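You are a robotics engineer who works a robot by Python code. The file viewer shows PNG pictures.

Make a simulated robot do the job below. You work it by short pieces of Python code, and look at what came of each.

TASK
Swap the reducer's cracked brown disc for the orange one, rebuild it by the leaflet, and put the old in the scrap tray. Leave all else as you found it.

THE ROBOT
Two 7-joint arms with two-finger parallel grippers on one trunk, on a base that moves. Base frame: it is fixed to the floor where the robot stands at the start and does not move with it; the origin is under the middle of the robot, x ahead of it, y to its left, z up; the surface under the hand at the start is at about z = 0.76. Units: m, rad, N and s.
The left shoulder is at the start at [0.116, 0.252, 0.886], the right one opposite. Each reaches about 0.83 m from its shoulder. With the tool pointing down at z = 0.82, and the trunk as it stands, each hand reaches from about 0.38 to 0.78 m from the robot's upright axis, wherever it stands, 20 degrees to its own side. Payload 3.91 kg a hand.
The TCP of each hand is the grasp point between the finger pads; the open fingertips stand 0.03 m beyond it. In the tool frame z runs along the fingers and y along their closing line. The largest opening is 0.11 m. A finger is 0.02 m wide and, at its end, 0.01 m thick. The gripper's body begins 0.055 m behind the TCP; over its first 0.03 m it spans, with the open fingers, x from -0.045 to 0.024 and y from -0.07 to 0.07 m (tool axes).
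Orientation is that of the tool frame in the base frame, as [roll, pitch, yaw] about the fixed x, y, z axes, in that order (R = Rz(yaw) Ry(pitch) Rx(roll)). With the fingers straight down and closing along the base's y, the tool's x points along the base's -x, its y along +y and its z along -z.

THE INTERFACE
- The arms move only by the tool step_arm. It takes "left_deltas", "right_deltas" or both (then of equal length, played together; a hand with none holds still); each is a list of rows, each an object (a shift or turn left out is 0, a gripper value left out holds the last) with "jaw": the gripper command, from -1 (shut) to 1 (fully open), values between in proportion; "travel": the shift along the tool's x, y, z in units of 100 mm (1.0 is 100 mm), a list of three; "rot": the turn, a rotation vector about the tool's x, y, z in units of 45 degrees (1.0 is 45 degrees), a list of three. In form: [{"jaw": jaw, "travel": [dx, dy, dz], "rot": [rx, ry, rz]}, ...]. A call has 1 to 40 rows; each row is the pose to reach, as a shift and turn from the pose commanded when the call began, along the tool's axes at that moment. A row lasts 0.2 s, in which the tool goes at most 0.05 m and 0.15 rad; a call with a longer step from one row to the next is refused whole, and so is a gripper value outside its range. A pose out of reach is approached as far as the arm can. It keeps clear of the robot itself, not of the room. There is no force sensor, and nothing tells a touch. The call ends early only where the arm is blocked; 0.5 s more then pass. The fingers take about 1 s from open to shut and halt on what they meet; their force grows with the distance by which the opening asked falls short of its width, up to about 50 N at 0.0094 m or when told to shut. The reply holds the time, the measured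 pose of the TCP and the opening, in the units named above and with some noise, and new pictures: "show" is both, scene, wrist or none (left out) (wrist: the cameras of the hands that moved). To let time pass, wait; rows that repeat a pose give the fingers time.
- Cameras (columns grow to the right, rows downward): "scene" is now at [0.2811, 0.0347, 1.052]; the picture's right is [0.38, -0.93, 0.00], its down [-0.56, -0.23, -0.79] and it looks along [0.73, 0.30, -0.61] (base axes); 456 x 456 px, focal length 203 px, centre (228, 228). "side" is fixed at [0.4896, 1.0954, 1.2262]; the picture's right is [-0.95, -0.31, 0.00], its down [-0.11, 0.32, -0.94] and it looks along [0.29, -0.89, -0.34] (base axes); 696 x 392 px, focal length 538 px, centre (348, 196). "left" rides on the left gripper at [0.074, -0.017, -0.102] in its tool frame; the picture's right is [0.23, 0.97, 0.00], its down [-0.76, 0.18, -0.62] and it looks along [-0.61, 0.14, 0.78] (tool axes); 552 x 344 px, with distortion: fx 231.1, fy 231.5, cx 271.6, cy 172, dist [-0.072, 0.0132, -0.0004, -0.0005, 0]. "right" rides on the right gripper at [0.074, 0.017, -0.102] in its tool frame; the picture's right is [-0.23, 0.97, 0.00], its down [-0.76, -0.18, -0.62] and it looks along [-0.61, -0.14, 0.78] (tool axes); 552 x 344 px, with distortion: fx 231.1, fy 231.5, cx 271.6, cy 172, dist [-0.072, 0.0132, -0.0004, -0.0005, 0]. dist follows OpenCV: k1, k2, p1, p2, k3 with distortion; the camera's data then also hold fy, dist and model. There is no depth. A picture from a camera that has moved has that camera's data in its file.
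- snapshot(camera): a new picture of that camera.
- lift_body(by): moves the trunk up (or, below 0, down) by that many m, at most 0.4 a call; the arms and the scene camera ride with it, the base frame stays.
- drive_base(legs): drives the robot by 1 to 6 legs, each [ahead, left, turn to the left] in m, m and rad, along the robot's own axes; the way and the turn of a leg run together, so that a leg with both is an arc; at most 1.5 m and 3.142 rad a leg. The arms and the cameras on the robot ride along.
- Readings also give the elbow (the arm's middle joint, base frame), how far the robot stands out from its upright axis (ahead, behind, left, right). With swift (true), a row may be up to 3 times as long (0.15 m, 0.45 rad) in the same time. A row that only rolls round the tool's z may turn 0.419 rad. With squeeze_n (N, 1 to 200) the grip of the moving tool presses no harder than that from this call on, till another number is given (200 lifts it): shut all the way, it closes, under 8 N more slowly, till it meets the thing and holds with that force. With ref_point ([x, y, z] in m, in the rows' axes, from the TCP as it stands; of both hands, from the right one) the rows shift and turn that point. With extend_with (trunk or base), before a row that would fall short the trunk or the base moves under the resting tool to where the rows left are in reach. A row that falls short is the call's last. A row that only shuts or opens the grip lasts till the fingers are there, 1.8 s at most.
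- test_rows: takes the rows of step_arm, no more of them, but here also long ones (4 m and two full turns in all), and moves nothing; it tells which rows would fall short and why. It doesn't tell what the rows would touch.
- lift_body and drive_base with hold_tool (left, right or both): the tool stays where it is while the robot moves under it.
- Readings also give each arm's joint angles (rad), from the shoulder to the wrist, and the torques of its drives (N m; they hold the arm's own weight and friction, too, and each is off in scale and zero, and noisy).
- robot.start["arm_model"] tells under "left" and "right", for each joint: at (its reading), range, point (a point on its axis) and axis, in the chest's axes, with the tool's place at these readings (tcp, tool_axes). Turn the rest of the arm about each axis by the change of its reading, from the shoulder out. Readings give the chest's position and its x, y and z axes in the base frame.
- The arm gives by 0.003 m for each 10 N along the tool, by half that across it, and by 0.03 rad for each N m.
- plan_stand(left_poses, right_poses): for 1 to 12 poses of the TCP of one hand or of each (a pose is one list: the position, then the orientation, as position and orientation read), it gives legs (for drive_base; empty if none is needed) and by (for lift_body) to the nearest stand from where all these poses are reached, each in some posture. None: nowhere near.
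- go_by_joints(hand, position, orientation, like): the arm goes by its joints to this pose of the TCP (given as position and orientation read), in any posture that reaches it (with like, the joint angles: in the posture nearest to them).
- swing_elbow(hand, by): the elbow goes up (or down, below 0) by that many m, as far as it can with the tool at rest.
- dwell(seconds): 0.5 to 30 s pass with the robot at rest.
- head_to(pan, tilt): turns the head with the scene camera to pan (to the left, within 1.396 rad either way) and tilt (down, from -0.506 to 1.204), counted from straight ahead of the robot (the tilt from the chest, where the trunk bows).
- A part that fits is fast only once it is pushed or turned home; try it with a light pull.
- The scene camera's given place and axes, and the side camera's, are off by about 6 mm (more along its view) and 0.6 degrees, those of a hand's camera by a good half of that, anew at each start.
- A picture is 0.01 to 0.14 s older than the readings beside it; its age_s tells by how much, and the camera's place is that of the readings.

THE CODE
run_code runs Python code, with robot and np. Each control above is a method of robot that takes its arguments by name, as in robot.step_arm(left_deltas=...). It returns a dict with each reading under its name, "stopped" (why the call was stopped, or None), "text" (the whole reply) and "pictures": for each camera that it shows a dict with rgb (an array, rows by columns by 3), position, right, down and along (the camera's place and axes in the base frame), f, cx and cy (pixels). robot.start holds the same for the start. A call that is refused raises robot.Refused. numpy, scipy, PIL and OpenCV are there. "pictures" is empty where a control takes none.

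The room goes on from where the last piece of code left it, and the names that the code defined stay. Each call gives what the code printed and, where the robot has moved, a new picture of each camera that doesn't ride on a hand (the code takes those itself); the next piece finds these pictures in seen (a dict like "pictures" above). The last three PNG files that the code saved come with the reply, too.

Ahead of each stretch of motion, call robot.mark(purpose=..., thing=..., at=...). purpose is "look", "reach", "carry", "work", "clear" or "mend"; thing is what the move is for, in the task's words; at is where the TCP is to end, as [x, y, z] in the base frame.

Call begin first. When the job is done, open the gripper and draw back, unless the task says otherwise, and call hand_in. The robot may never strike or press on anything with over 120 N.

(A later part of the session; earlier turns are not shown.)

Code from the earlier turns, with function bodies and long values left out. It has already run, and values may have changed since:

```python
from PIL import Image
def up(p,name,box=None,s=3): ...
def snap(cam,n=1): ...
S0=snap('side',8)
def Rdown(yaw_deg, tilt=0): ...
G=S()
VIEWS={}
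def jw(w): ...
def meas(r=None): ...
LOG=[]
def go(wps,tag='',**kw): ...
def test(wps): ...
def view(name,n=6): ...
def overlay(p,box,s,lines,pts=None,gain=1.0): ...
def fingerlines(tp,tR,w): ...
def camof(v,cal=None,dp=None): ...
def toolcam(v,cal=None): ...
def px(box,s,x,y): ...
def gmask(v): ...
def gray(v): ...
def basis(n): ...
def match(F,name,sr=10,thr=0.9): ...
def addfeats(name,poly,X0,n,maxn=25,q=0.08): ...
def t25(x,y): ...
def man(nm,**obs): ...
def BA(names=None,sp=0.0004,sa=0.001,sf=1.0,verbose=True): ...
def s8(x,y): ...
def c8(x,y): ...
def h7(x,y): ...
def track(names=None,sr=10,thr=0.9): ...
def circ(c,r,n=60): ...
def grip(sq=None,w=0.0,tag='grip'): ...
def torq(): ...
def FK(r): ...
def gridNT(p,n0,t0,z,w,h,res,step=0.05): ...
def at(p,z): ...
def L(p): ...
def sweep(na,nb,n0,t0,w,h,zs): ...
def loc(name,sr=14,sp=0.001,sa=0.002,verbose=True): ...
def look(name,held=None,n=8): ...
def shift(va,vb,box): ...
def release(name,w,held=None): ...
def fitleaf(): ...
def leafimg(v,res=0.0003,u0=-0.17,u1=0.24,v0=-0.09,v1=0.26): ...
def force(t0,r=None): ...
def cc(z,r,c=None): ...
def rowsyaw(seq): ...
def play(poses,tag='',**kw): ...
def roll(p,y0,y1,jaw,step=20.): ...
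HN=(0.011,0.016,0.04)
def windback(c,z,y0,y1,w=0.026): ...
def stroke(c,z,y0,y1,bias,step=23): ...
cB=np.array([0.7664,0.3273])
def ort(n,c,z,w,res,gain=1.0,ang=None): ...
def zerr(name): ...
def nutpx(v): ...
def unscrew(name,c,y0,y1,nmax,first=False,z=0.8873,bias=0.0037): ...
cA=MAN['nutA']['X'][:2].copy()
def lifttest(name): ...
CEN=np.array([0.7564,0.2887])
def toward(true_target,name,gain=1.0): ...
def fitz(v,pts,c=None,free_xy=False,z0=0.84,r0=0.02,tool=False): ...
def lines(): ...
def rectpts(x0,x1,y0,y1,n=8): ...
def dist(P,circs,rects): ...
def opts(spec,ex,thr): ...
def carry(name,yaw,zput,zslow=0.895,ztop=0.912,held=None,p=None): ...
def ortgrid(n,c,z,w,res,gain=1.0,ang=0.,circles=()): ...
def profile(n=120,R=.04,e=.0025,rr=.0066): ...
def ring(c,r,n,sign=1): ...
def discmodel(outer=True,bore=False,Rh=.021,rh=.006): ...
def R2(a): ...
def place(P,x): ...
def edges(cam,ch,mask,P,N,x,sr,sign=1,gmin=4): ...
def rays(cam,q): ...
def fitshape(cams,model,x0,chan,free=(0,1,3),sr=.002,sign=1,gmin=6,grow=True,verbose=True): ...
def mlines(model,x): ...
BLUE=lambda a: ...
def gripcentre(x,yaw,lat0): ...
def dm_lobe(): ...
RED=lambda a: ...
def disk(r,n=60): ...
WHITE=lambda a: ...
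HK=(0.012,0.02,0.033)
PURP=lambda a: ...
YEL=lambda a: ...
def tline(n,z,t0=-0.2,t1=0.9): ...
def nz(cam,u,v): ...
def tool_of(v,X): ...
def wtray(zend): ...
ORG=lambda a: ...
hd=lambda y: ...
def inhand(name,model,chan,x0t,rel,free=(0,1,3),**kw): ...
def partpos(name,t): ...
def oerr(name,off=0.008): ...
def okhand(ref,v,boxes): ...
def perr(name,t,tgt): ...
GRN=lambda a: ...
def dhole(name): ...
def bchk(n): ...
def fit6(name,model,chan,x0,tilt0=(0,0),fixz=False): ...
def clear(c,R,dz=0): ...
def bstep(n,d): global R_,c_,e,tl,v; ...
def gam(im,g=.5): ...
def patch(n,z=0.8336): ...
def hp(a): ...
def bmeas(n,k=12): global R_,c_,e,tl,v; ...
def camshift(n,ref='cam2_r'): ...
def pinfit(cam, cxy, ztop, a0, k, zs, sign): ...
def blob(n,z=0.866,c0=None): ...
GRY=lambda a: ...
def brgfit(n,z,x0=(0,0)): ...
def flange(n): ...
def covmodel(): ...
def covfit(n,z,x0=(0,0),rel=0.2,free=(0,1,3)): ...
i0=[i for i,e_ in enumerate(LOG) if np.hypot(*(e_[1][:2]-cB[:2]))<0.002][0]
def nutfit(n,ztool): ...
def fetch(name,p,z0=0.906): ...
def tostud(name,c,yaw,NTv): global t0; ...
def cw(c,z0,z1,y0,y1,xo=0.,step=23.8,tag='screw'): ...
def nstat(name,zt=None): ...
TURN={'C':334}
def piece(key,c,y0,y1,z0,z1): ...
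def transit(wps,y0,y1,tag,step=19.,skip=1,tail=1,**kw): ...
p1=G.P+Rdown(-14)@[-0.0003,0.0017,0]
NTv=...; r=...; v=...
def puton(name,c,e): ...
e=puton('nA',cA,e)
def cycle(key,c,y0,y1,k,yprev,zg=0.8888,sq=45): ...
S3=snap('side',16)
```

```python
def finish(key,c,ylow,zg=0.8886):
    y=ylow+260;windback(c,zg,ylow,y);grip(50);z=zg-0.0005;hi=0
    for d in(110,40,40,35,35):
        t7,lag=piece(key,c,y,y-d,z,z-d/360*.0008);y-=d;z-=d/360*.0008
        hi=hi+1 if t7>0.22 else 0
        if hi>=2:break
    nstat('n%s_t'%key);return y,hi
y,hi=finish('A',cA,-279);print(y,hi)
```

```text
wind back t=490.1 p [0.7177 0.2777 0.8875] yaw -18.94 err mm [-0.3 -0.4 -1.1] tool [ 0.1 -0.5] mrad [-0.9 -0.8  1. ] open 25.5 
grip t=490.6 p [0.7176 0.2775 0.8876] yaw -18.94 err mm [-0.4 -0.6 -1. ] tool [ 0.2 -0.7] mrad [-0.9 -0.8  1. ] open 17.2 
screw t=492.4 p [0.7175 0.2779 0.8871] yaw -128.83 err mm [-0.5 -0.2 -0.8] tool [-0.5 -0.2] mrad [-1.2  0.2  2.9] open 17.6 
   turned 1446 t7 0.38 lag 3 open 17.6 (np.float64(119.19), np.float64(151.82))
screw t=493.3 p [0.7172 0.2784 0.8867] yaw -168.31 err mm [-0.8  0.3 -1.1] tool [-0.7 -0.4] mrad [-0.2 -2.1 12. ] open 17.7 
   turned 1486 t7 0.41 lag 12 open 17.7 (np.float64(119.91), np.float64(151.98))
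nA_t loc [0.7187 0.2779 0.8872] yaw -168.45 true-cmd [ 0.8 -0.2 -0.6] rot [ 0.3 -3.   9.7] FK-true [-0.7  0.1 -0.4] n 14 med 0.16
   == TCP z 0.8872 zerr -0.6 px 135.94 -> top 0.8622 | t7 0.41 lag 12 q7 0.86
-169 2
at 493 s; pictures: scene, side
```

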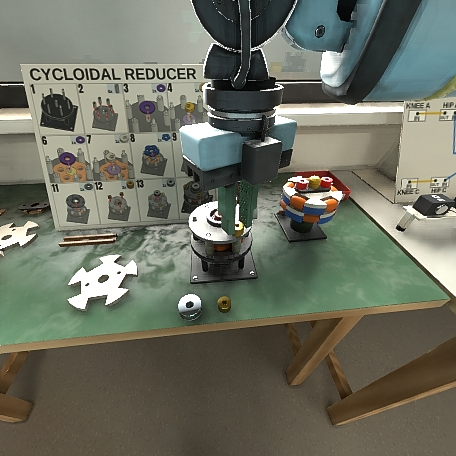

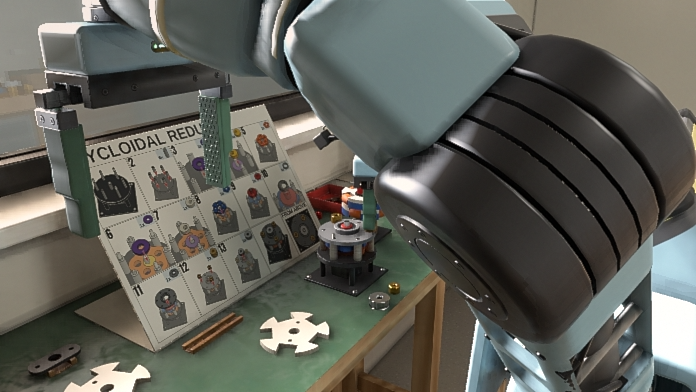

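```python
robot.mark(purpose='clear',thing='brass nut',at=L(at(G.P,0.906)))
grip(35,0.026,'release')
pn=np.array([0.6627,0.3168,0])
robot.mark(purpose='reach',thing='brass nut',at=L(at(pn,0.7962)))
transit([dict(p=at(G.P,0.906),v=0.012,r=0.008),dict(p=at(pn,0.906),r=0.02,v=0.03),dict(p=at(pn,0.813),v=0.025)],y,-14,'to nut',skip=1,tail=2)
v=view('nB_h',8);r=nutfit('nB_h',v['tp'][2]-0.7731)
er=G.R.T@(meas()[0]-G.P);p1=G.P+G.R@np.r_[(r[:2]+[0.0003,0]+0.5*er[:2]),0];print((p1-G.P)*1000)
if np.linalg.norm(p1-G.P)<0.004:
    go([dict(p=at(p1,0.806),v=0.005),dict(p=at(p1,0.7968),v=0.005)],'down')
    v=view('nB_o',8);r=nutfit('nB_o',v['tp'][2]-0.7731)
up(v,'a.png',(190,50,350,200),5)
```

```text
release t=494.1 p [0.7172 0.2783 0.8867] yaw -169.00 err mm [-0.8  0.2 -1.1] tool [-0.7 -0.3] mrad [ 1.3 -3.8  0. ] open 25.3 
to nut t=497.2 p [0.6616 0.3179 0.8132] yaw -14.07 err mm [-1.1  1.1  0.2] tool [1.3 0.8] mrad [ 0.8  0.8 -1.2] open 25.3 
nB_h nut tool [-0.5  -0.66 40.1 ] r 8.74
[-0.5151 -0.1361  0.    ]
down t=498.3 p [0.6629 0.3166 0.7954] yaw -14.07 err mm [ 0.7 -0.1 -1.4] tool [-0.7  0.1] mrad [ 2.8  0.3 -1.2] open 25.3 
nB_o nut tool [-0.49  1.27 22.3 ] r 8.93
at 498 s; pictures: scene, side, a.png
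```

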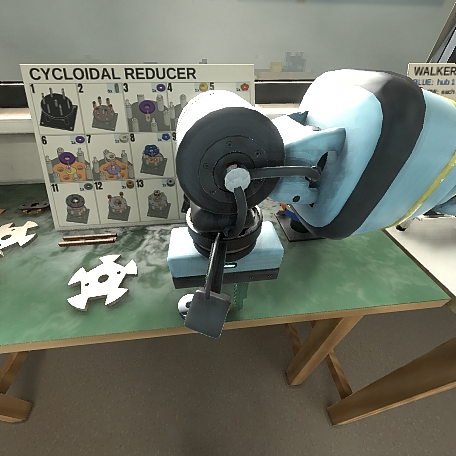

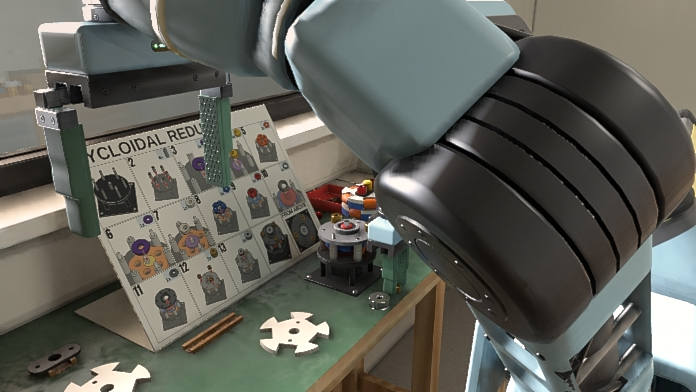

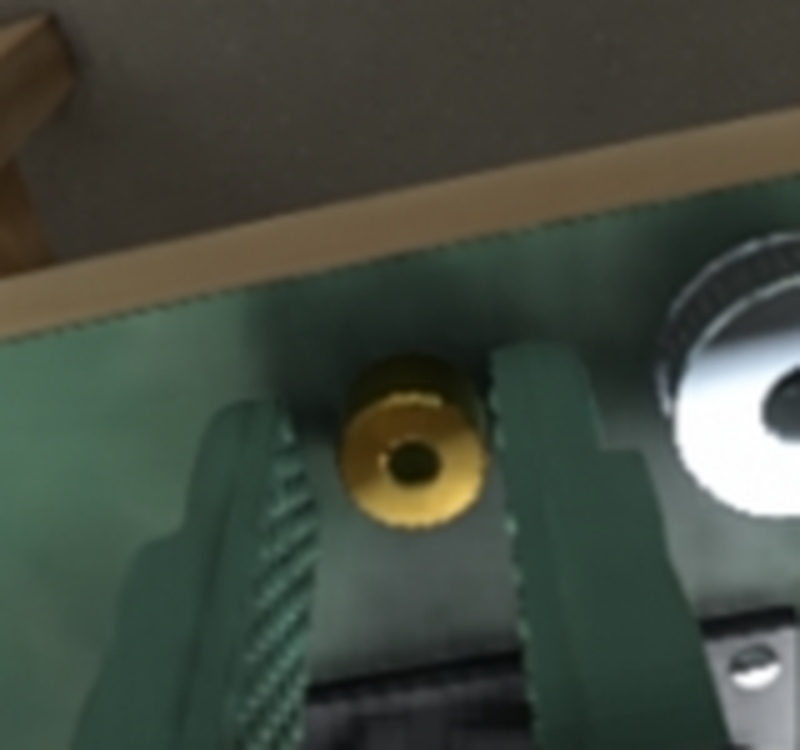

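```python
play([(G.P+Rdown(-14)@[0,0.0005,-0.0010],G.R,jw(0.022))],'adj')
grip(35);v=view('nB_g',8);zt=v['tp'][2]-0.7731;r=nutfit('nB_g',zt);m=np.mean(nutpx(v));x2=-(m-(140.4-0.79*(zt*1000-19.3)))/1.33;print(nutpx(v),x2)
NTv=np.array([(r[0]+0.0003+x2/1000)/2,0,zt+0.0133]);print(NTv)
e=tostud('nB',cB,46,NTv);print(nutpx(VIEWS['nB_1']))
up(VIEWS[list(VIEWS)[-1]],'a.png',(190,50,350,200),5)
```

```text
adj t=499.0 p [0.6631 0.3158 0.7976] yaw -14.07 err mm [ 0.8 -1.3 -0.2] tool [-1.1 -1.1] mrad [ 2.8  0.3 -1.2] open 21.4 
grip t=500.0 p [0.6631 0.3159 0.7977] yaw -14.07 err mm [ 0.8 -1.2 -0.1] tool [-1.1 -1. ] mrad [ 2.8  0.3 -1.2] open 16.7 
nB_g nut tool [-0.14  0.01 24.6 ] r 8.86
(np.float64(119.63), np.float64(152.59)) 0.07744360902258425
[0.0001 0.     0.0379]
over stud t=503.5 p [0.7681 0.3279 0.8973] yaw 45.99 err mm [ 1.6  1.  -0.6] tool [-1.9 -0.5] mrad [ 1.8  3.3 -0.3] open 16.7 
nB_1 loc [0.7671 0.3274 0.8976] yaw 45.96 true-cmd [ 0.6  0.5 -0.3] rot [-0.1  3.2 -0.8] FK-true [-0.1 -0.7  0.1] n 41 med 0.13
 err xy [0.51 0.02] bottom z 0.8597 F [0. 0. 0.]
(np.float64(119.36), np.float64(151.79))
at 504 s; pictures: scene, side, a.png
```

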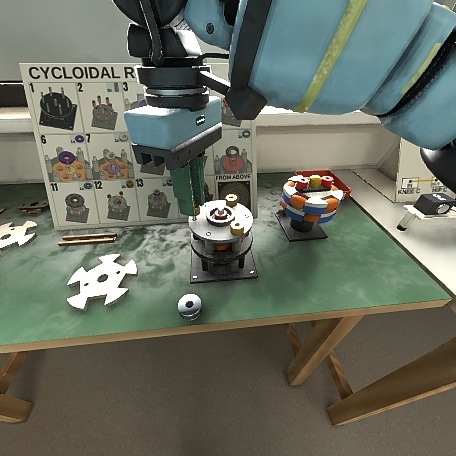

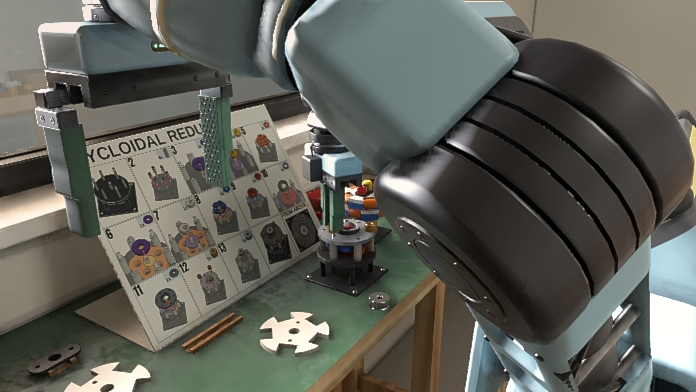

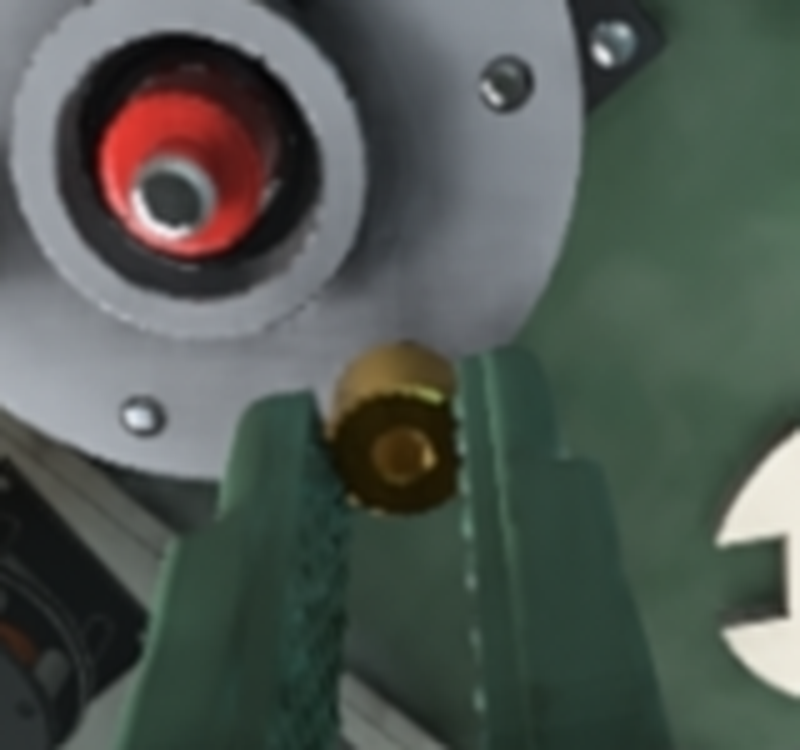

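```python
e=puton('nB',cB,e)
if e[2]<0.8530:
    robot.mark(purpose='work',thing='brass nut',at=L(np.r_[cB[:2],0.887]))
    zc=0.8518+NTv[2];cw(cB,zc-0.0013,zc-0.0021,46,-288,NTv[0]);TURN['B']=334;nstat('nB_s1',(NTv[2]-.0133)*1000)
S3=snap('side',16);Image.fromarray(np.hstack([overlay(s_,(318,215,350,250),18,[]) for s_ in(S3,S0)])).save('a.png')
```

```text
on t=504.6 p [0.7655 0.3271 0.8924] yaw 45.99 err mm [-0.7  0.2  0.2] tool [0.3 0.6] mrad [ 1.8  3.3 -0.3] open 16.7 
nB_2 loc [0.766  0.3272 0.8921] yaw 45.93 true-cmd [-0.2  0.3 -0.1] rot [ 0.9  2.6 -1.1] FK-true [-0.4 -0.6 -0.1] n 38 med 0.10
 err xy [-0.6  -0.17] bottom z 0.8542 F [ 0.5 -0.4 -1.4]
(np.float64(119.58), np.float64(151.86))
on t=505.5 p [0.7667 0.3266 0.8894] yaw 45.93 err mm [ 0.2 -0.4  0.3] tool [ 0.1 -0.4] mrad [-0.3  2.5 -1.3] open 16.7 
nB_3 loc [0.7664 0.3275 0.8902] yaw 45.91 true-cmd [-0.1  0.5  1.1] rot [ 0.5  2.3 -1.6] FK-true [-0.3 -0.4 -0.6] n 36 med 0.11
 err xy [-0.15  0.11] bottom z 0.8523 F [-0.2 -0.5 -3.8]
(np.float64(119.64), np.float64(151.81))
screw t=509.1 p [0.7658 0.3277 0.8899] yaw 71.77 err mm [-0.6  0.3  2.3] tool [-0.1  0.7] mrad [ 3.6 -5.  -4.1] open 16.7 
nB_s1 loc [0.7656 0.3267 0.8894] yaw 71.84 true-cmd [-0.8 -0.7  1.8] rot [ 7.2 -6.2 -2.7] FK-true [ 0.6  0.  -0.9] n 56 med 0.18
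   == TCP z 0.8894 zerr 1.8 px 135.75 -> top 0.8648 | t7 0.14 lag -4 q7 2.85
at 509 s; pictures: scene, side, a.png
```

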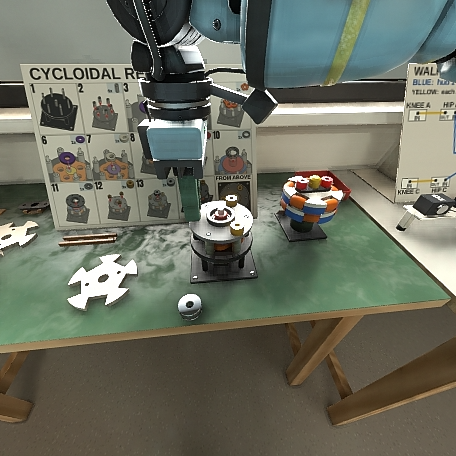

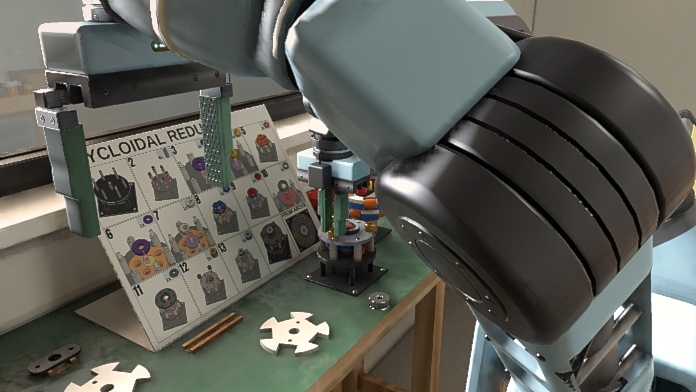

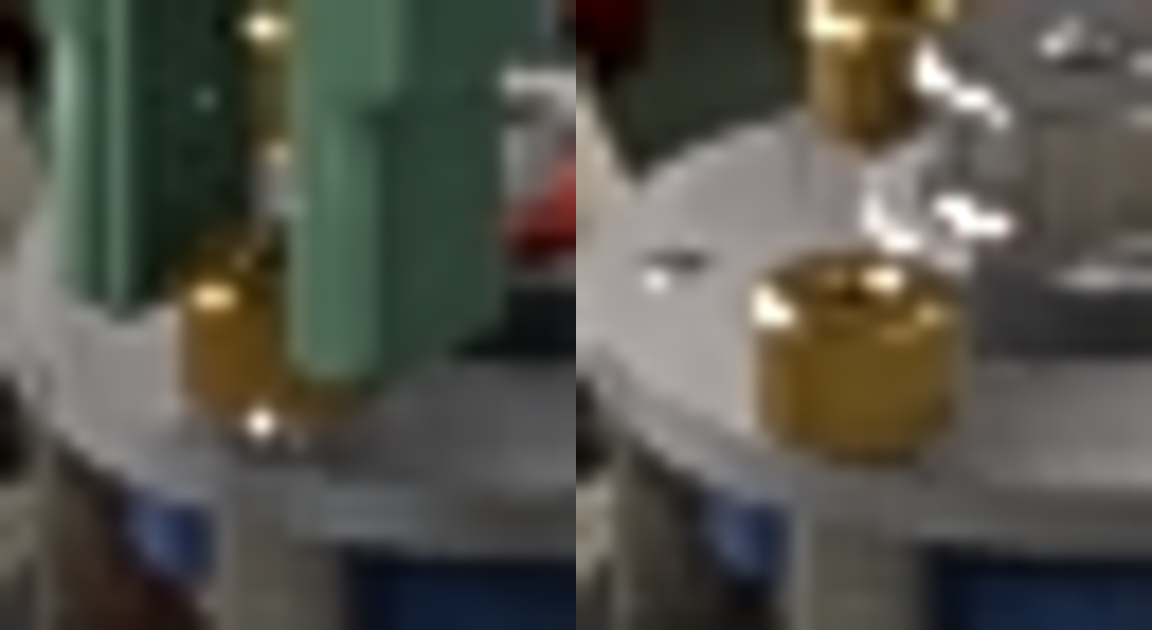

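```python
for k in(2,3,4):
    cycle('B',cB,46,-288,k,-288)
    if G.last['right_joint torques'][6]>0.3:break
else:
    y,hi=finish('B',cB,-288);print(y,hi)
S3=snap('side',16);Image.fromarray(np.hstack([overlay(s_,(318,215,350,250),18,[]) for s_ in(S3,S0)])).save('a.png')
```

```text
wind back t=513.2 p [0.7661 0.3276 0.8895] yaw 46.16 err mm [-0.3  0.3  0.7] tool [-0.   0.4] mrad [1.1 2.6 2.7] open 25.9 
grip t=513.8 p [0.7662 0.3276 0.8894] yaw 45.99 err mm [-0.2  0.3  0.6] tool [-0.1  0.4] mrad [ 1.1  2.6 -0.3] open 17.5 
nB_g2 loc [0.7663 0.3278 0.8888] yaw 45.93 true-cmd [-0.1  0.5 -0. ] rot [ 1.5  2.4 -1.2] FK-true [ 1.4 -0.5 -1. ] n 37 med 0.11
   == TCP z 0.8888 zerr -0.0 px 136.15 -> top 0.8641 | t7 0.17 lag -0 q7 -2.89
screw t=517.4 p [0.7668 0.3274 0.8884] yaw 71.88 err mm [0.4 0.1 0.9] tool [-0.2 -0.3] mrad [ 2.7 -1.5 -2. ] open 17.5 
turned 668
nB_s2 loc [0.7657 0.327  0.888 ] yaw 71.99 true-cmd [-0.7 -0.3  0.5] rot [ 6.6 -2.4 -0.2] FK-true [ 0.8 -0.4 -1.9] n 53 med 0.20
   == TCP z 0.8880 zerr 0.5 px 136.18 -> top 0.8633 | t7 0.06 lag -2 q7 2.84
wind back t=521.5 p [0.7665 0.3271 0.8884] yaw 46.10 err mm [ 0.1 -0.2 -0.4] tool [ 0.1 -0.2] mrad [-1.1 -1.1  1.7] open 25.8 
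grip t=522.1 p [0.7667 0.3271 0.8886] yaw 46.10 err mm [ 0.3 -0.2 -0.2] tool [-0.1 -0.4] mrad [-1.1 -1.1  1.7] open 16.9 
nB_g3 loc [0.7659 0.3273 0.8879] yaw 46.02 true-cmd [-0.5  0.  -0.9] rot [ 0.1 -0.4  0.3] FK-true [ 0.9 -0.1 -0.1] n 36 med 0.12
   == TCP z 0.8879 zerr -0.9 px 136.62 -> top 0.8638 | t7 0.11 lag 2 q7 -2.89
screw t=525.7 p [0.7661 0.3275 0.8868] yaw 71.65 err mm [-0.3  0.2 -0.7] tool [-0.1  0.3] mrad [-5.5  2.4 -6. ] open 16.7 
turned 1002
nB_s3 loc [0.7657 0.3268 0.8874] yaw 71.83 true-cmd [-0.7 -0.5 -0.1] rot [-2.   1.  -2.9] FK-true [ 0.8  0.8 -1.6] n 49 med 0.18
   == TCP z 0.8874 zerr -0.1 px 136.69 -> top 0.8634 | t7 0.10 lag -6 q7 2.85
wind back t=529.9 p [0.7656 0.327  0.888 ] yaw 46.10 err mm [-0.8 -0.3 -0.8] tool [0.8 0.4] mrad [ 1.1 -0.3  1.7] open 25.8 
grip t=530.4 p [0.7654 0.3273 0.888 ] yaw 46.10 err mm [-1.   0.  -0.8] tool [0.7 0.7] mrad [-0.3  1.1  1.7] open 17.4 
nB_g4 loc [0.7662 0.3277 0.8885] yaw 46.00 true-cmd [-0.2  0.4 -0.3] rot [0.6 0.4 0. ] FK-true [ 0.6  0.4 -1. ] n 37 med 0.13
   == TCP z 0.8885 zerr -0.3 px 134.98 -> top 0.8624 | t7 0.15 lag 2 q7 -2.89
screw t=534.0 p [0.7671 0.3271 0.8862] yaw 72.11 err mm [ 0.7 -0.2 -1.3] tool [-0.  -0.7] mrad [ 3.  -0.4  2. ] open 17.4 
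turned 1336
nB_s4 loc [0.7658 0.3267 0.8878] yaw 72.16 true-cmd [-0.6 -0.6  0.3] rot [ 7.1 -2.5  2.8] FK-true [ 0.9  1.3 -1.8] n 53 med 0.19
   == TCP z 0.8878 zerr 0.3 px 134.97 -> top 0.8616 | t7 0.15 lag 2 q7 2.84
wind back t=537.7 p [0.7664 0.3277 0.8876] yaw -27.82 err mm [ 0.   0.4 -1. ] tool [0.2 0.4] mrad [ 0.1 -1.2  3.1] open 25.4 
grip t=538.2 p [0.7668 0.3275 0.8875] yaw -27.82 err mm [ 0.4  0.2 -1.1] tool [-0.3  0.4] mrad [-0.1  1.2  3.1] open 16.5 
screw t=540.0 p [0.7664 0.3276 0.8872] yaw -137.72 err mm [ 0.   0.3 -0.7] tool [ 0.2 -0.2] mrad [-3.6  4.8  5. ] open 16.7 
   turned 1446 t7 0.28 lag 5 open 16.7 (np.float64(118.9), np.float64(151.21))
screw t=540.9 p [0.7667 0.3277 0.8871] yaw -177.88 err mm [ 0.3  0.4 -0.7] tool [ 0.3 -0.4] mrad [-1.7  1.9  2.1] open 16.5 
   turned 1486 t7 0.07 lag 2 open 16.5 (np.float64(119.46), np.float64(150.82))
screw t=541.9 p [0.7667 0.3272 0.8871] yaw 142.01 err mm [ 0.3 -0.1 -0.6] tool [ 0.3 -0.1] mrad [-1.7 -1.2  0.2] open 17.1 
   turned 1526 t7 0.18 lag 0 open 17.1 (np.float64(120.07), np.float64(151.81))
screw t=542.9 p [0.7659 0.3274 0.8857] yaw 107.46 err mm [-0.5  0.1 -1.9] tool [-0.2  0.4] mrad [-2.4  0.9  8.1] open 17.9 
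   turned 1561 t7 0.38 lag 8 open 17.9 (np.float64(119.49), np.float64(151.34))
screw t=543.9 p [0.7661 0.3279 0.8855] yaw 72.57 err mm [-0.3  0.6 -2. ] tool [-0.5  0.5] mrad [ 0.2  0.6 10. ] open 17.2 
   turned 1596 t7 0.47 lag 10 open 17.2 (np.float64(118.76), np.float64(150.79))
nB_t loc [0.7658 0.3269 0.8877] yaw 72.67 true-cmd [-0.6 -0.4  0.2] rot [ 3.6 -1.6 11.7] FK-true [ 0.5  1.4 -1.4] n 52 med 0.18
   == TCP z 0.8877 zerr 0.2 px 134.76 -> top 0.8613 | t7 0.47 lag 10 q7 2.82
-288 2
at 544 s; pictures: scene, side, a.png
```

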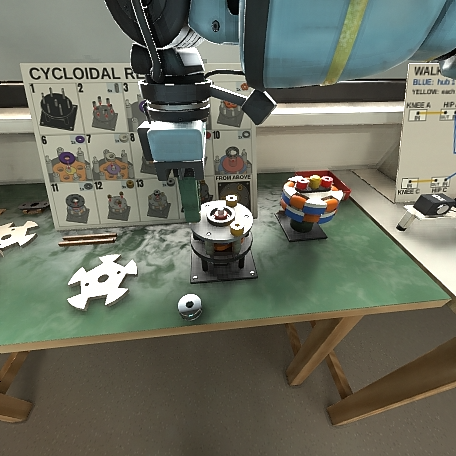

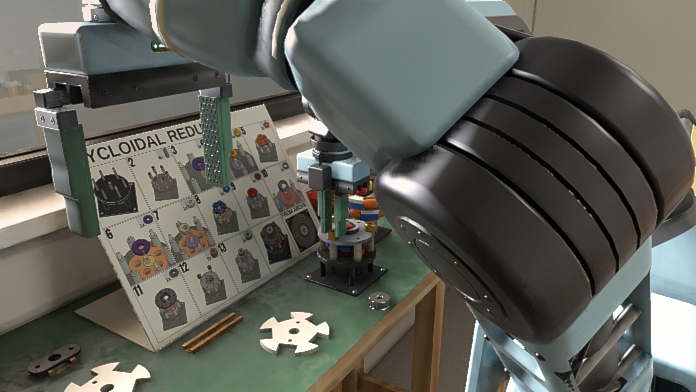

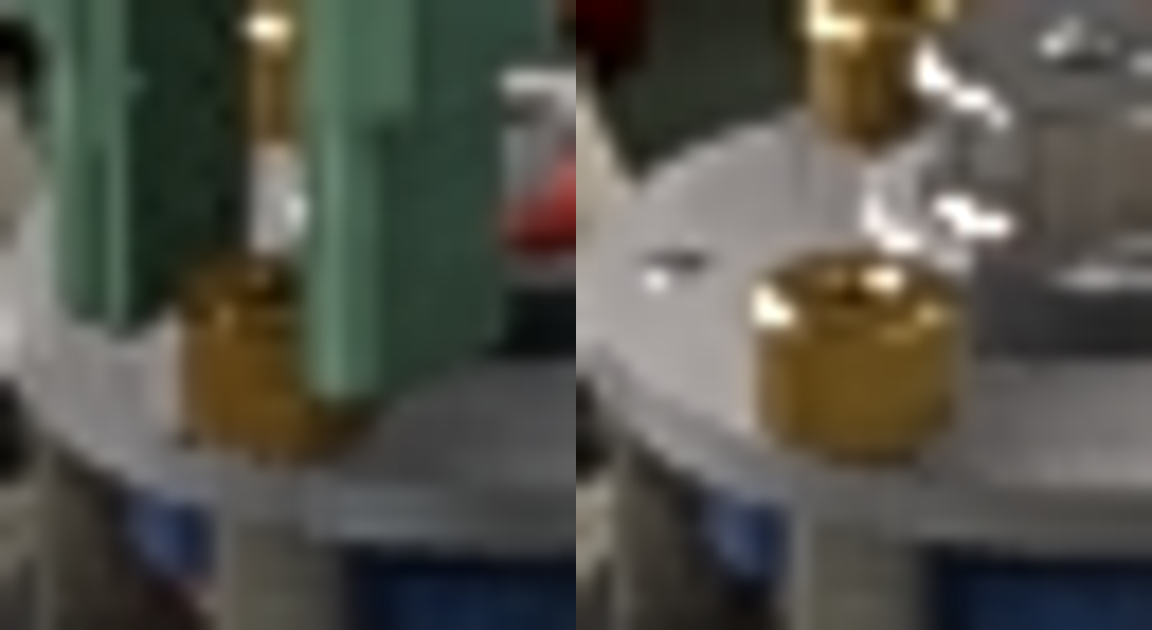

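```python
for tag,P_,R_2,r_ in LOG[:i0]:
    if np.hypot(*(P_[:2]-CEN[:2]))<0.004:print(tag[:12].ljust(12),'%.1f'%r_['time_s'],np.round(P_*1000,1),np.round(np.array(r_['right_position'])*1000,1),'w %.1f'%(r_['right_opening']*1000),np.round(r_['right_joint torques'],2))
for n in('knob_g','knob_p','knob_t','knob_r'):print(n,camof(VIEWS[n])['tp2'],VIEWS[n]['cmd'][0])
robot.mark(purpose='clear',thing='brass nut',at=L(at(G.P,0.906)))
grip(50,0.026,'release')
pk=np.array([0.6776,0.3642,0.7935])
robot.mark(purpose='reach',thing='knob',at=L(pk))
transit([dict(p=at(G.P,0.906),v=0.010,r=0.008),dict(p=at(pk,0.906),r=0.02,v=0.025,w=0.044),dict(p=at(pk,0.815),v=0.02)],y,1.45,'to knob',skip=1,tail=2)
v=view('k2_h',8)
Image.fromarray(np.hstack([gam(overlay(camof(VIEWS[n]),(225,80,315,180),4,[]),.8) for n in('k2_h','knob_g','knob_p','knob_r')])).save('a.png')
Image.fromarray(np.hstack([ortgrid(n,CEN,0.866,0.024,0.00006,gain=1.3,circles=[(CEN,.004)]) for n in('nB_1','nC_1','cov2_r','nB_g4')])).save('b.png')
```

```text
at knob      8.6 [756.2 287.8 892. ] [756.2 288.  891.6] w 37.5 [20.77  0.03  7.99  0.02  0.01  0.35  0.07]
adj          9.2 [757.3 287.7 890. ] [757.5 288.4 889.2] w 37.5 [20.2   0.31  8.29  1.04  0.08  0.41  0.17]
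grip         9.8 [757.3 287.7 890. ] [757.4 288.4 889.2] w 29.9 [20.63 -0.05  8.13  0.2   0.06  0.43  0.06]
pull         10.9 [757.3 287.7 897. ] [756.7 290.3 897.2] w 29.9 [20.73 -0.22  7.5   0.13  0.15  0.48  0.1 ]
knob_g [0.7572 0.2886 0.8893] [0.7573 0.2877 0.89  ]
knob_p [0.7566 0.2894 0.8969] [0.7573 0.2877 0.897 ]
knob_t [0.677  0.3638 0.7924] [0.6777 0.365  0.7915]
knob_r [0.677  0.364  0.7912] [0.6777 0.365  0.7915]
release t=544.4 p [0.7661 0.3278 0.8855] yaw 72.00 err mm [-0.3  0.5 -2. ] tool [-0.4  0.4] mrad [-0.5 -1.5 -0. ] open 26.2 
to knob t=548.8 p [0.6769 0.3641 0.8141] yaw 1.58 err mm [-0.7 -0.1 -0.9] tool [ 0.7 -0.1] mrad [ 1.6 -1.   2.3] open 44.5
at 549 s; pictures: scene, side, a.png, b.png
```

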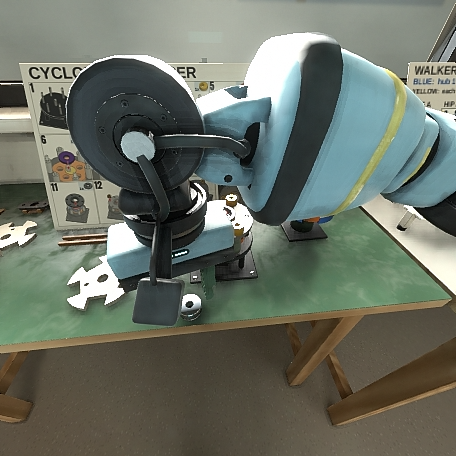

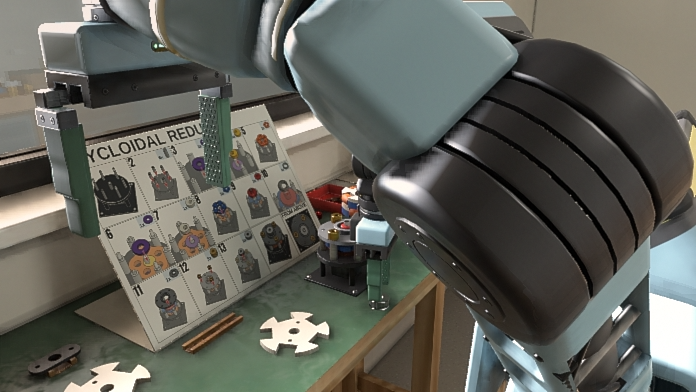

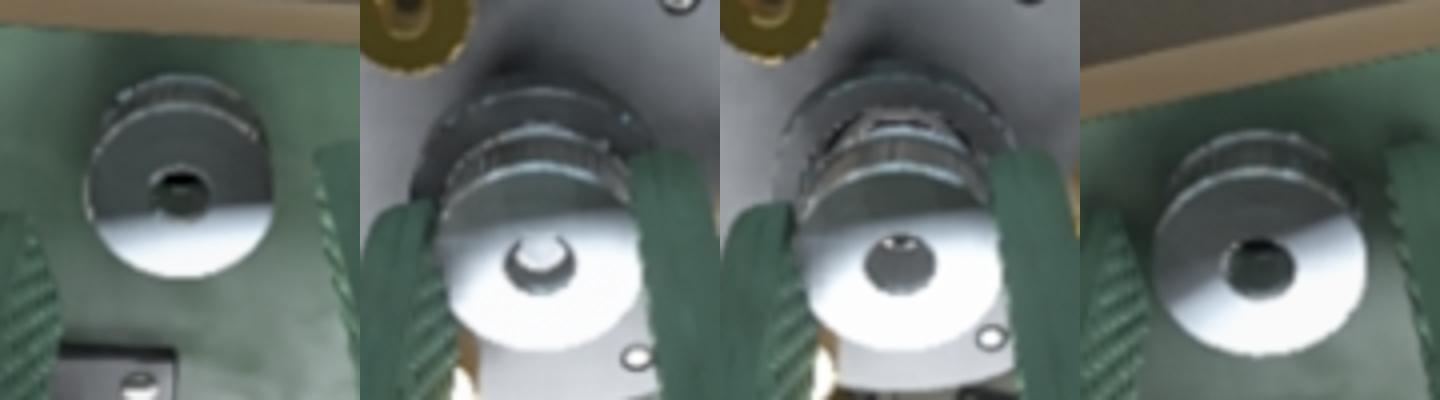

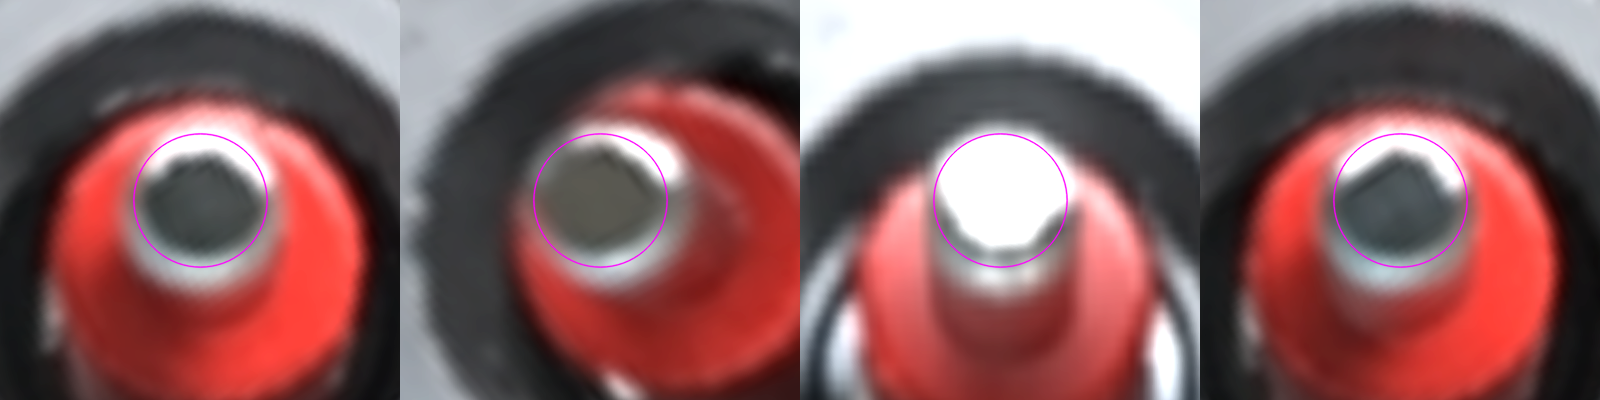

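```python
def knobfit(n,z,x0=(0,0)):
    a=inhand(n,disk(0.0053),GRY,[x0[0],x0[1],z],0,free=(0,1),sign=-1,verbose=False,sr=.002,gmin=5);print(n,np.round(a[0]*1000,2));return a
knobfit('knob_p',0.0173);knobfit('knob_t',0.0173);a=knobfit('k2_h',v['tp'][2]-0.7752)
er=G.R.T@(meas()[0]-G.P);p1=G.P+G.R@np.r_[(a[0][:2]+0.5*er[:2]),0];print((p1-G.P)*1000)
if np.linalg.norm(p1-G.P)<0.003:
    go([dict(p=at(p1,0.7935),v=0.006)],'down');grip(50);v=view('k2_g',8);zt=v['tp'][2]-0.7752;a=knobfit('k2_g',zt)
    KB=a[0]+[0,0,0.0154];pt=np.r_[CEN[:2],0.872]-Rdown(15.6)@a[0];print(KB,pt)
    robot.mark(purpose='carry',thing='knob',at=L(pt));pq=pt+[0.0002,-0.0003,0]
    go([dict(p=at(G.P,0.803),v=0.01),dict(p=at(G.P,0.918),v=0.035,r=0.02),dict(p=at(pq,0.918),yaw=15.6,v=0.03,r=0.008),dict(p=at(pq,0.866+KB[2]+0.004),v=0.005)],'over shaft')
    v=look('k2_1',HK,10);t0=torq();e=perr('k2_1',KB,CEN);a=knobfit('k2_1',zt,KB[:2])
Image.fromarray(gam(overlay(a[2],(215,70,325,190),6,mlines(disk(0.0053),a[3])),.8)).save('a.png')
```

```text
knob_p [ 1.21  0.1  17.3 ]
knob_t [ 0.97  0.29 17.3 ]
k2_h [ 1.2   0.25 38.9 ]
[-1.5548  0.1684  0.    ]
down t=550.1 p [0.6758 0.3629 0.792 ] yaw 1.47 err mm [-0.2 -1.5 -1.5] tool [ 0.3 -1.5] mrad [ 1.6 -2.   0.3] open 44.5 
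grip t=550.8 p [0.6759 0.3633 0.7921] yaw 1.47 err mm [-0.1 -1.1 -1.4] tool [ 0.2 -1.1] mrad [1.6 0.  0.3] open 30.7 
k2_g [ 0.19  0.26 16.9 ]
[0.0002 0.0003 0.0323] [0.7567 0.2885 0.8889]
over shaft t=553.6 p [0.757  0.2896 0.9014] yaw 15.79 err mm [ 0.1  1.4 -0.9] tool [-0.5  1.3] mrad [ 0.7 -0.9  3.3] open 30.7 
k2_1 loc [0.757  0.2886 0.9019] yaw 15.80 true-cmd [ 0.2  0.4 -0.4] rot [ 0.3 -1.7  3.6] FK-true [-0.4 -0.7  0.5] n 29 med 0.11
 err xy [0.43 0.15] bottom z 0.8696 F [0. 0. 0.]
k2_1 [ 0.15  0.2  16.9 ]
at 554 s; pictures: scene, side, a.png
```

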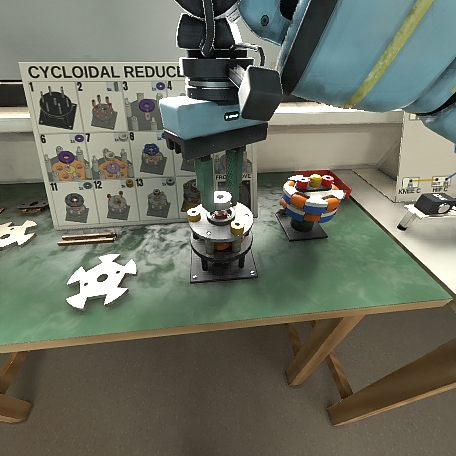

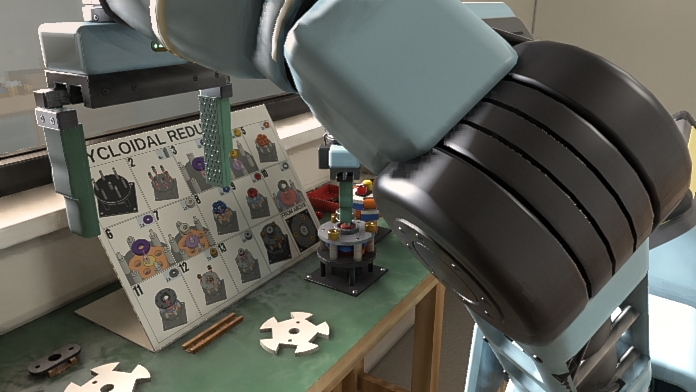

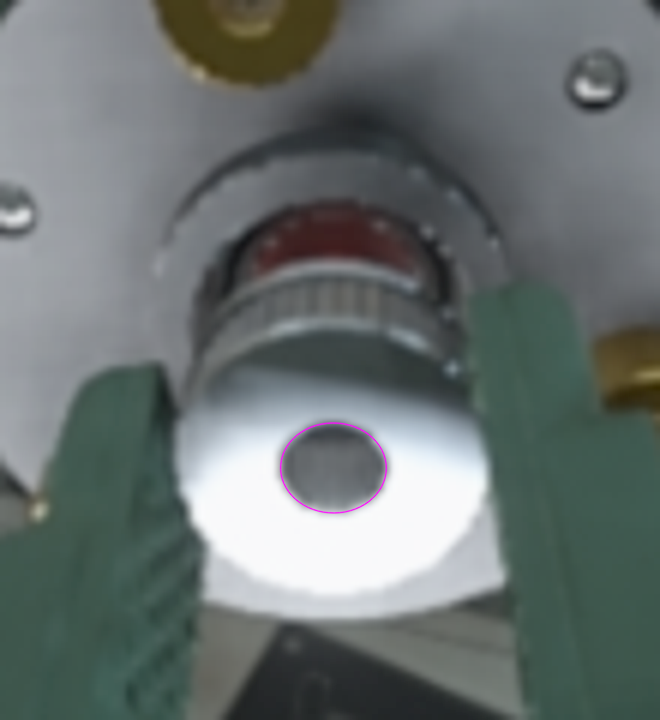

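```python
go([dict(p=G.P+[-0.0003,-0.0001,-0.0075],v=0.0015)],'on');v=look('k2_2',HK,8);e=perr('k2_2',KB,CEN);knobfit('k2_2',zt,KB[:2])
if camof(v)['tp2'][2]-G.P[2]<0.001:
    robot.mark(purpose='work',thing='knob',at=L(pt))
    go([dict(p=np.r_[G.P[:2]-e[:2]*.5,0.8880],v=0.0015)],'on');v=look('k2_3',HK,8);e=perr('k2_3',KB,CEN);a=knobfit('k2_3',zt,KB[:2])
S3=snap('side',16);Image.fromarray(np.hstack([overlay(s_,(326,205,366,245),16,[]) for s_ in(S3,S0)])).save('b.png')
Image.fromarray(np.hstack([gam(overlay(camof(VIEWS[n]),(215,70,325,190),5,[]),.8) for n in(list(VIEWS)[-1],'knob_g')])).save('a.png')
```

```text
on t=555.0 p [0.757  0.2891 0.8947] yaw 15.79 err mm [ 0.4  1.  -0.1] tool [-0.7  0.8] mrad [ 0.7 -0.9  3.3] open 30.7 
k2_2 loc [0.7566 0.2888 0.8944] yaw 15.79 true-cmd [ 0.   0.6 -0.4] rot [ 0.4 -1.2  3.4] FK-true [-0.8 -0.6  0.5] n 27 med 0.12
 err xy [-0.02  0.26] bottom z 0.8621 F [ 0.5  0.4 -0.7]
k2_2 [ 0.19  0.22 16.9 ]
on t=556.4 p [0.7566 0.2881 0.8878] yaw 15.79 err mm [ 0.   0.1 -0.2] tool [-0.1  0.1] mrad [ 0.7 -0.9  3.3] open 30.7 
k2_3 loc [0.7569 0.2885 0.8887] yaw 15.79 true-cmd [0.3 0.6 0.7] rot [ 1.3 -0.9  3.3] FK-true [-0.3 -1.1  0.4] n 26 med 0.10
 err xy [0.23 0.07] bottom z 0.8564 F [ 0.8  0.4 -6. ]
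k2_3 [ 0.41  0.25 16.9 ]
at 556 s; pictures: scene, side, b.png, a.png
```

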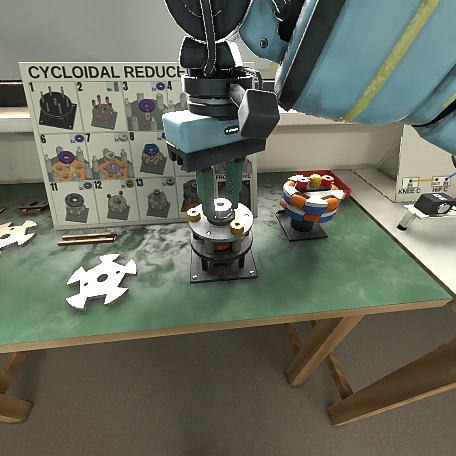

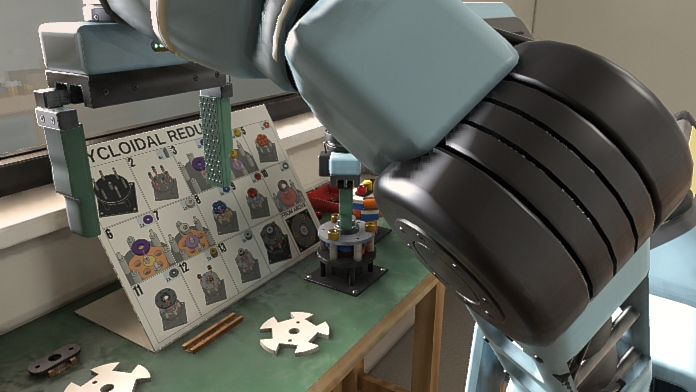

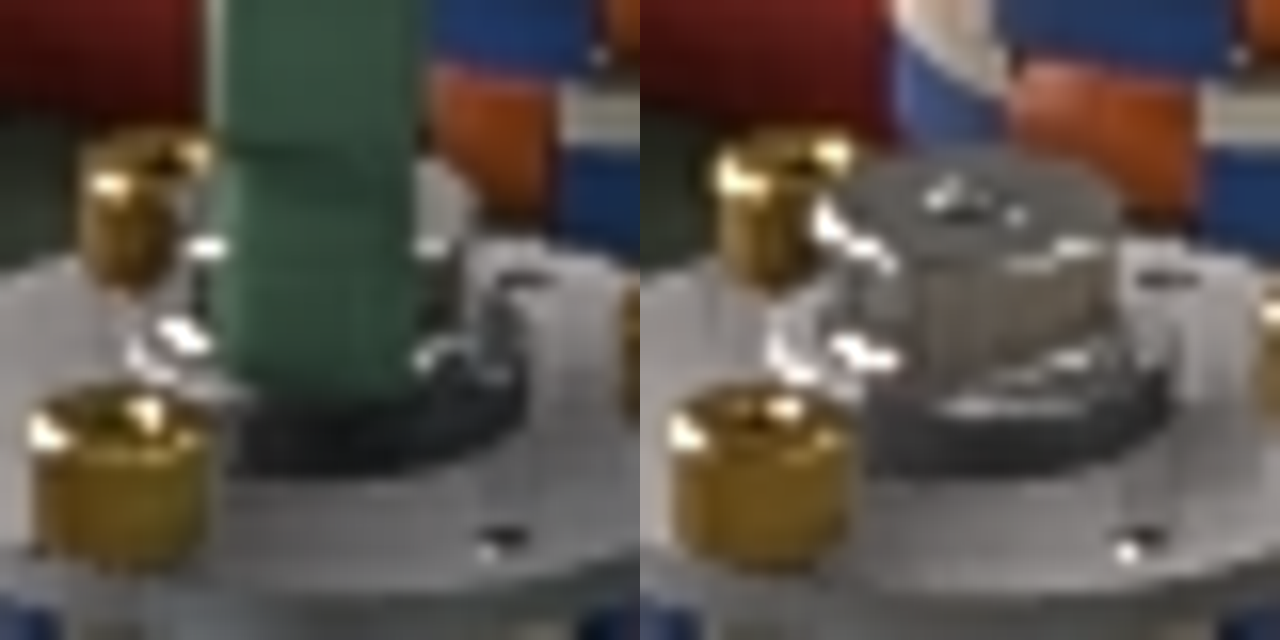

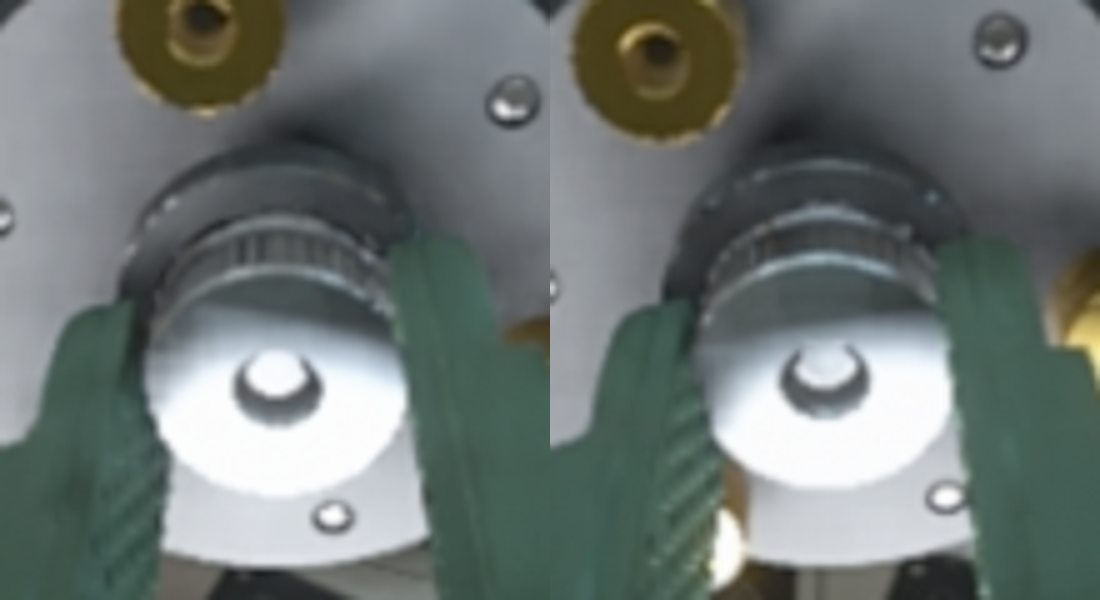

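```python
pk0=G.P.copy()
go([dict(p=at(pk0,0.8825),v=0.0015)],'press');v=look('k2_4',HK,8);e=perr('k2_4',KB,CEN);knobfit('k2_4',zt,KB[:2]);zs=camof(v)['tp2'][2]
go([dict(p=at(pk0,zs+0.0025),v=0.002)],'light pull');v=look('k2_5',HK,8);e=perr('k2_5',KB,CEN);knobfit('k2_5',zt,KB[:2]);print('rose %.2f'%((camof(v)['tp2'][2]-zs)*1000))
Image.fromarray(np.hstack([gam(overlay(camof(VIEWS[n]),(215,70,325,190),4,[]),.8) for n in('k2_3','k2_4','k2_5')])).save('a.png')
```

```text
press t=557.5 p [0.7562 0.2882 0.8877] yaw 15.79 err mm [-0.4  0.2  5.2] tool [0.3 0.3] mrad [-0.9 -6.5  3.3] open 30.7 
k2_4 loc [0.7565 0.2887 0.8889] yaw 15.81 true-cmd [-0.1  0.7  6.4] rot [ 0.2 -6.9  3.7] FK-true [ 0.5  1.1 -0.2] n 26 med 0.09
 err xy [0.07 0.19] bottom z 0.8566 F [  0.4   1.3 -15.5]
k2_4 [ 0.36  0.25 16.9 ]
light pull t=558.7 p [0.7577 0.2891 0.8895] yaw 15.90 err mm [ 1.1  1.1 -1.9] tool [-1.4  0.8] mrad [-1.4  2.7  5.3] open 30.7 
k2_5 loc [0.7579 0.2887 0.8905] yaw 15.83 true-cmd [ 1.3  0.8 -0.9] rot [-0.4  1.9  4. ] FK-true [ 0.4  1.4 -0.5] n 26 med 0.11
 err xy [1.17 0.22] bottom z 0.8582 F [0.9 0.7 1.2]
k2_5 [ 0.38  0.26 16.9 ]
rose 1.63
at 559 s; pictures: scene, side, a.png
```

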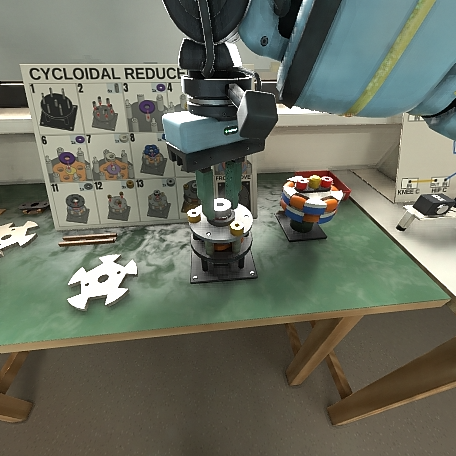

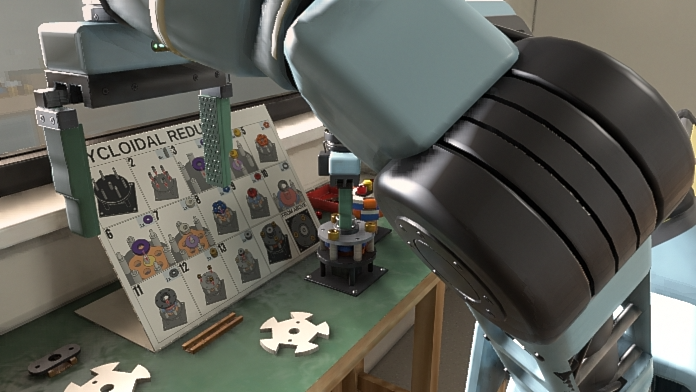

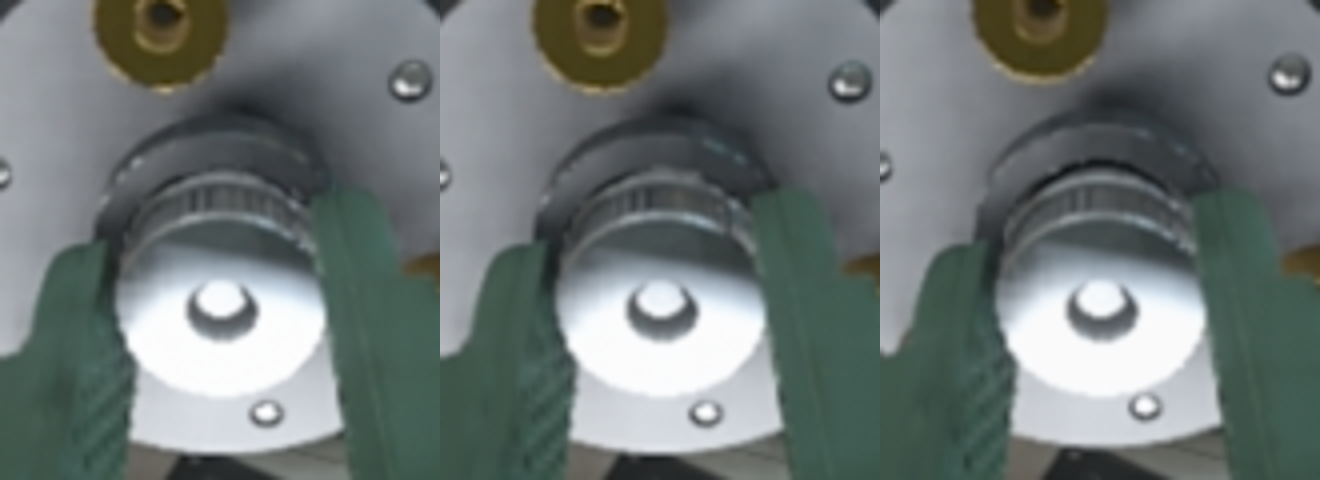

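```python
def shaftpx(n):
    g_=gray(VIEWS[n]);pr=g_[132:160,268:273].mean(1);return np.round(pr).astype(int)
for n in('k2_2','k2_3','k2_4','k2_5','knob_g','knob_p'):print(n,shaftpx(n))
print(shift(VIEWS['k2_4'],VIEWS['k2_5'],(263,140,278,151)),shift(VIEWS['k2_4'],VIEWS['k2_5'],(258,148,283,158)))
Image.fromarray(np.hstack([overlay(camof(VIEWS[n]),(255,132,285,162),10,[]) for n in('k2_2','k2_3','k2_4','k2_5','knob_g')])).save('a.png')
S4=snap('side',24);Image.fromarray(np.hstack([gam(overlay(s_,(316,215,380,262),11,[]),.7) for s_ in(S3,S4)])).save('b.png')
```

```text
k2_2 [ 61  77  95 116 135 150 165 168 117  61  61  86  88  74  71  72  73  76
  79  83  92 109 138 201 249 254 254 254]
k2_3 [ 68  84 101 122 141 155 167 184 221 243 248 249 249 249 250 250 224 126
  74  80  91 112 142 204 249 253 253 252]
k2_4 [ 55  59  73  95 115 130 144 159 189 217 229 236 238 239 242 245 217 122
  70  76  87 107 137 198 246 252 252 252]
k2_5 [ 69  86 101 120 138 152 164 181 216 239 245 246 246 246 247 246 216 122
  71  77  88 107 136 196 243 250 250 250]
knob_g [ 63  68  83 104 123 142 171 187 204 216 221 219 219 226 215 144  81  73
  84 114 145 178 240 252 252 252 252 252]
knob_p [ 51  57  74  97 118 132 111  64  75 102  86  69  69  72  73  75  78  82
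  88 106 132 176 244 253 253 253 253 253]
(0.0, -0.125, 1.0) (0.0, 0.0, 1.0)
at 559 s; pictures: a.png, b.png
```

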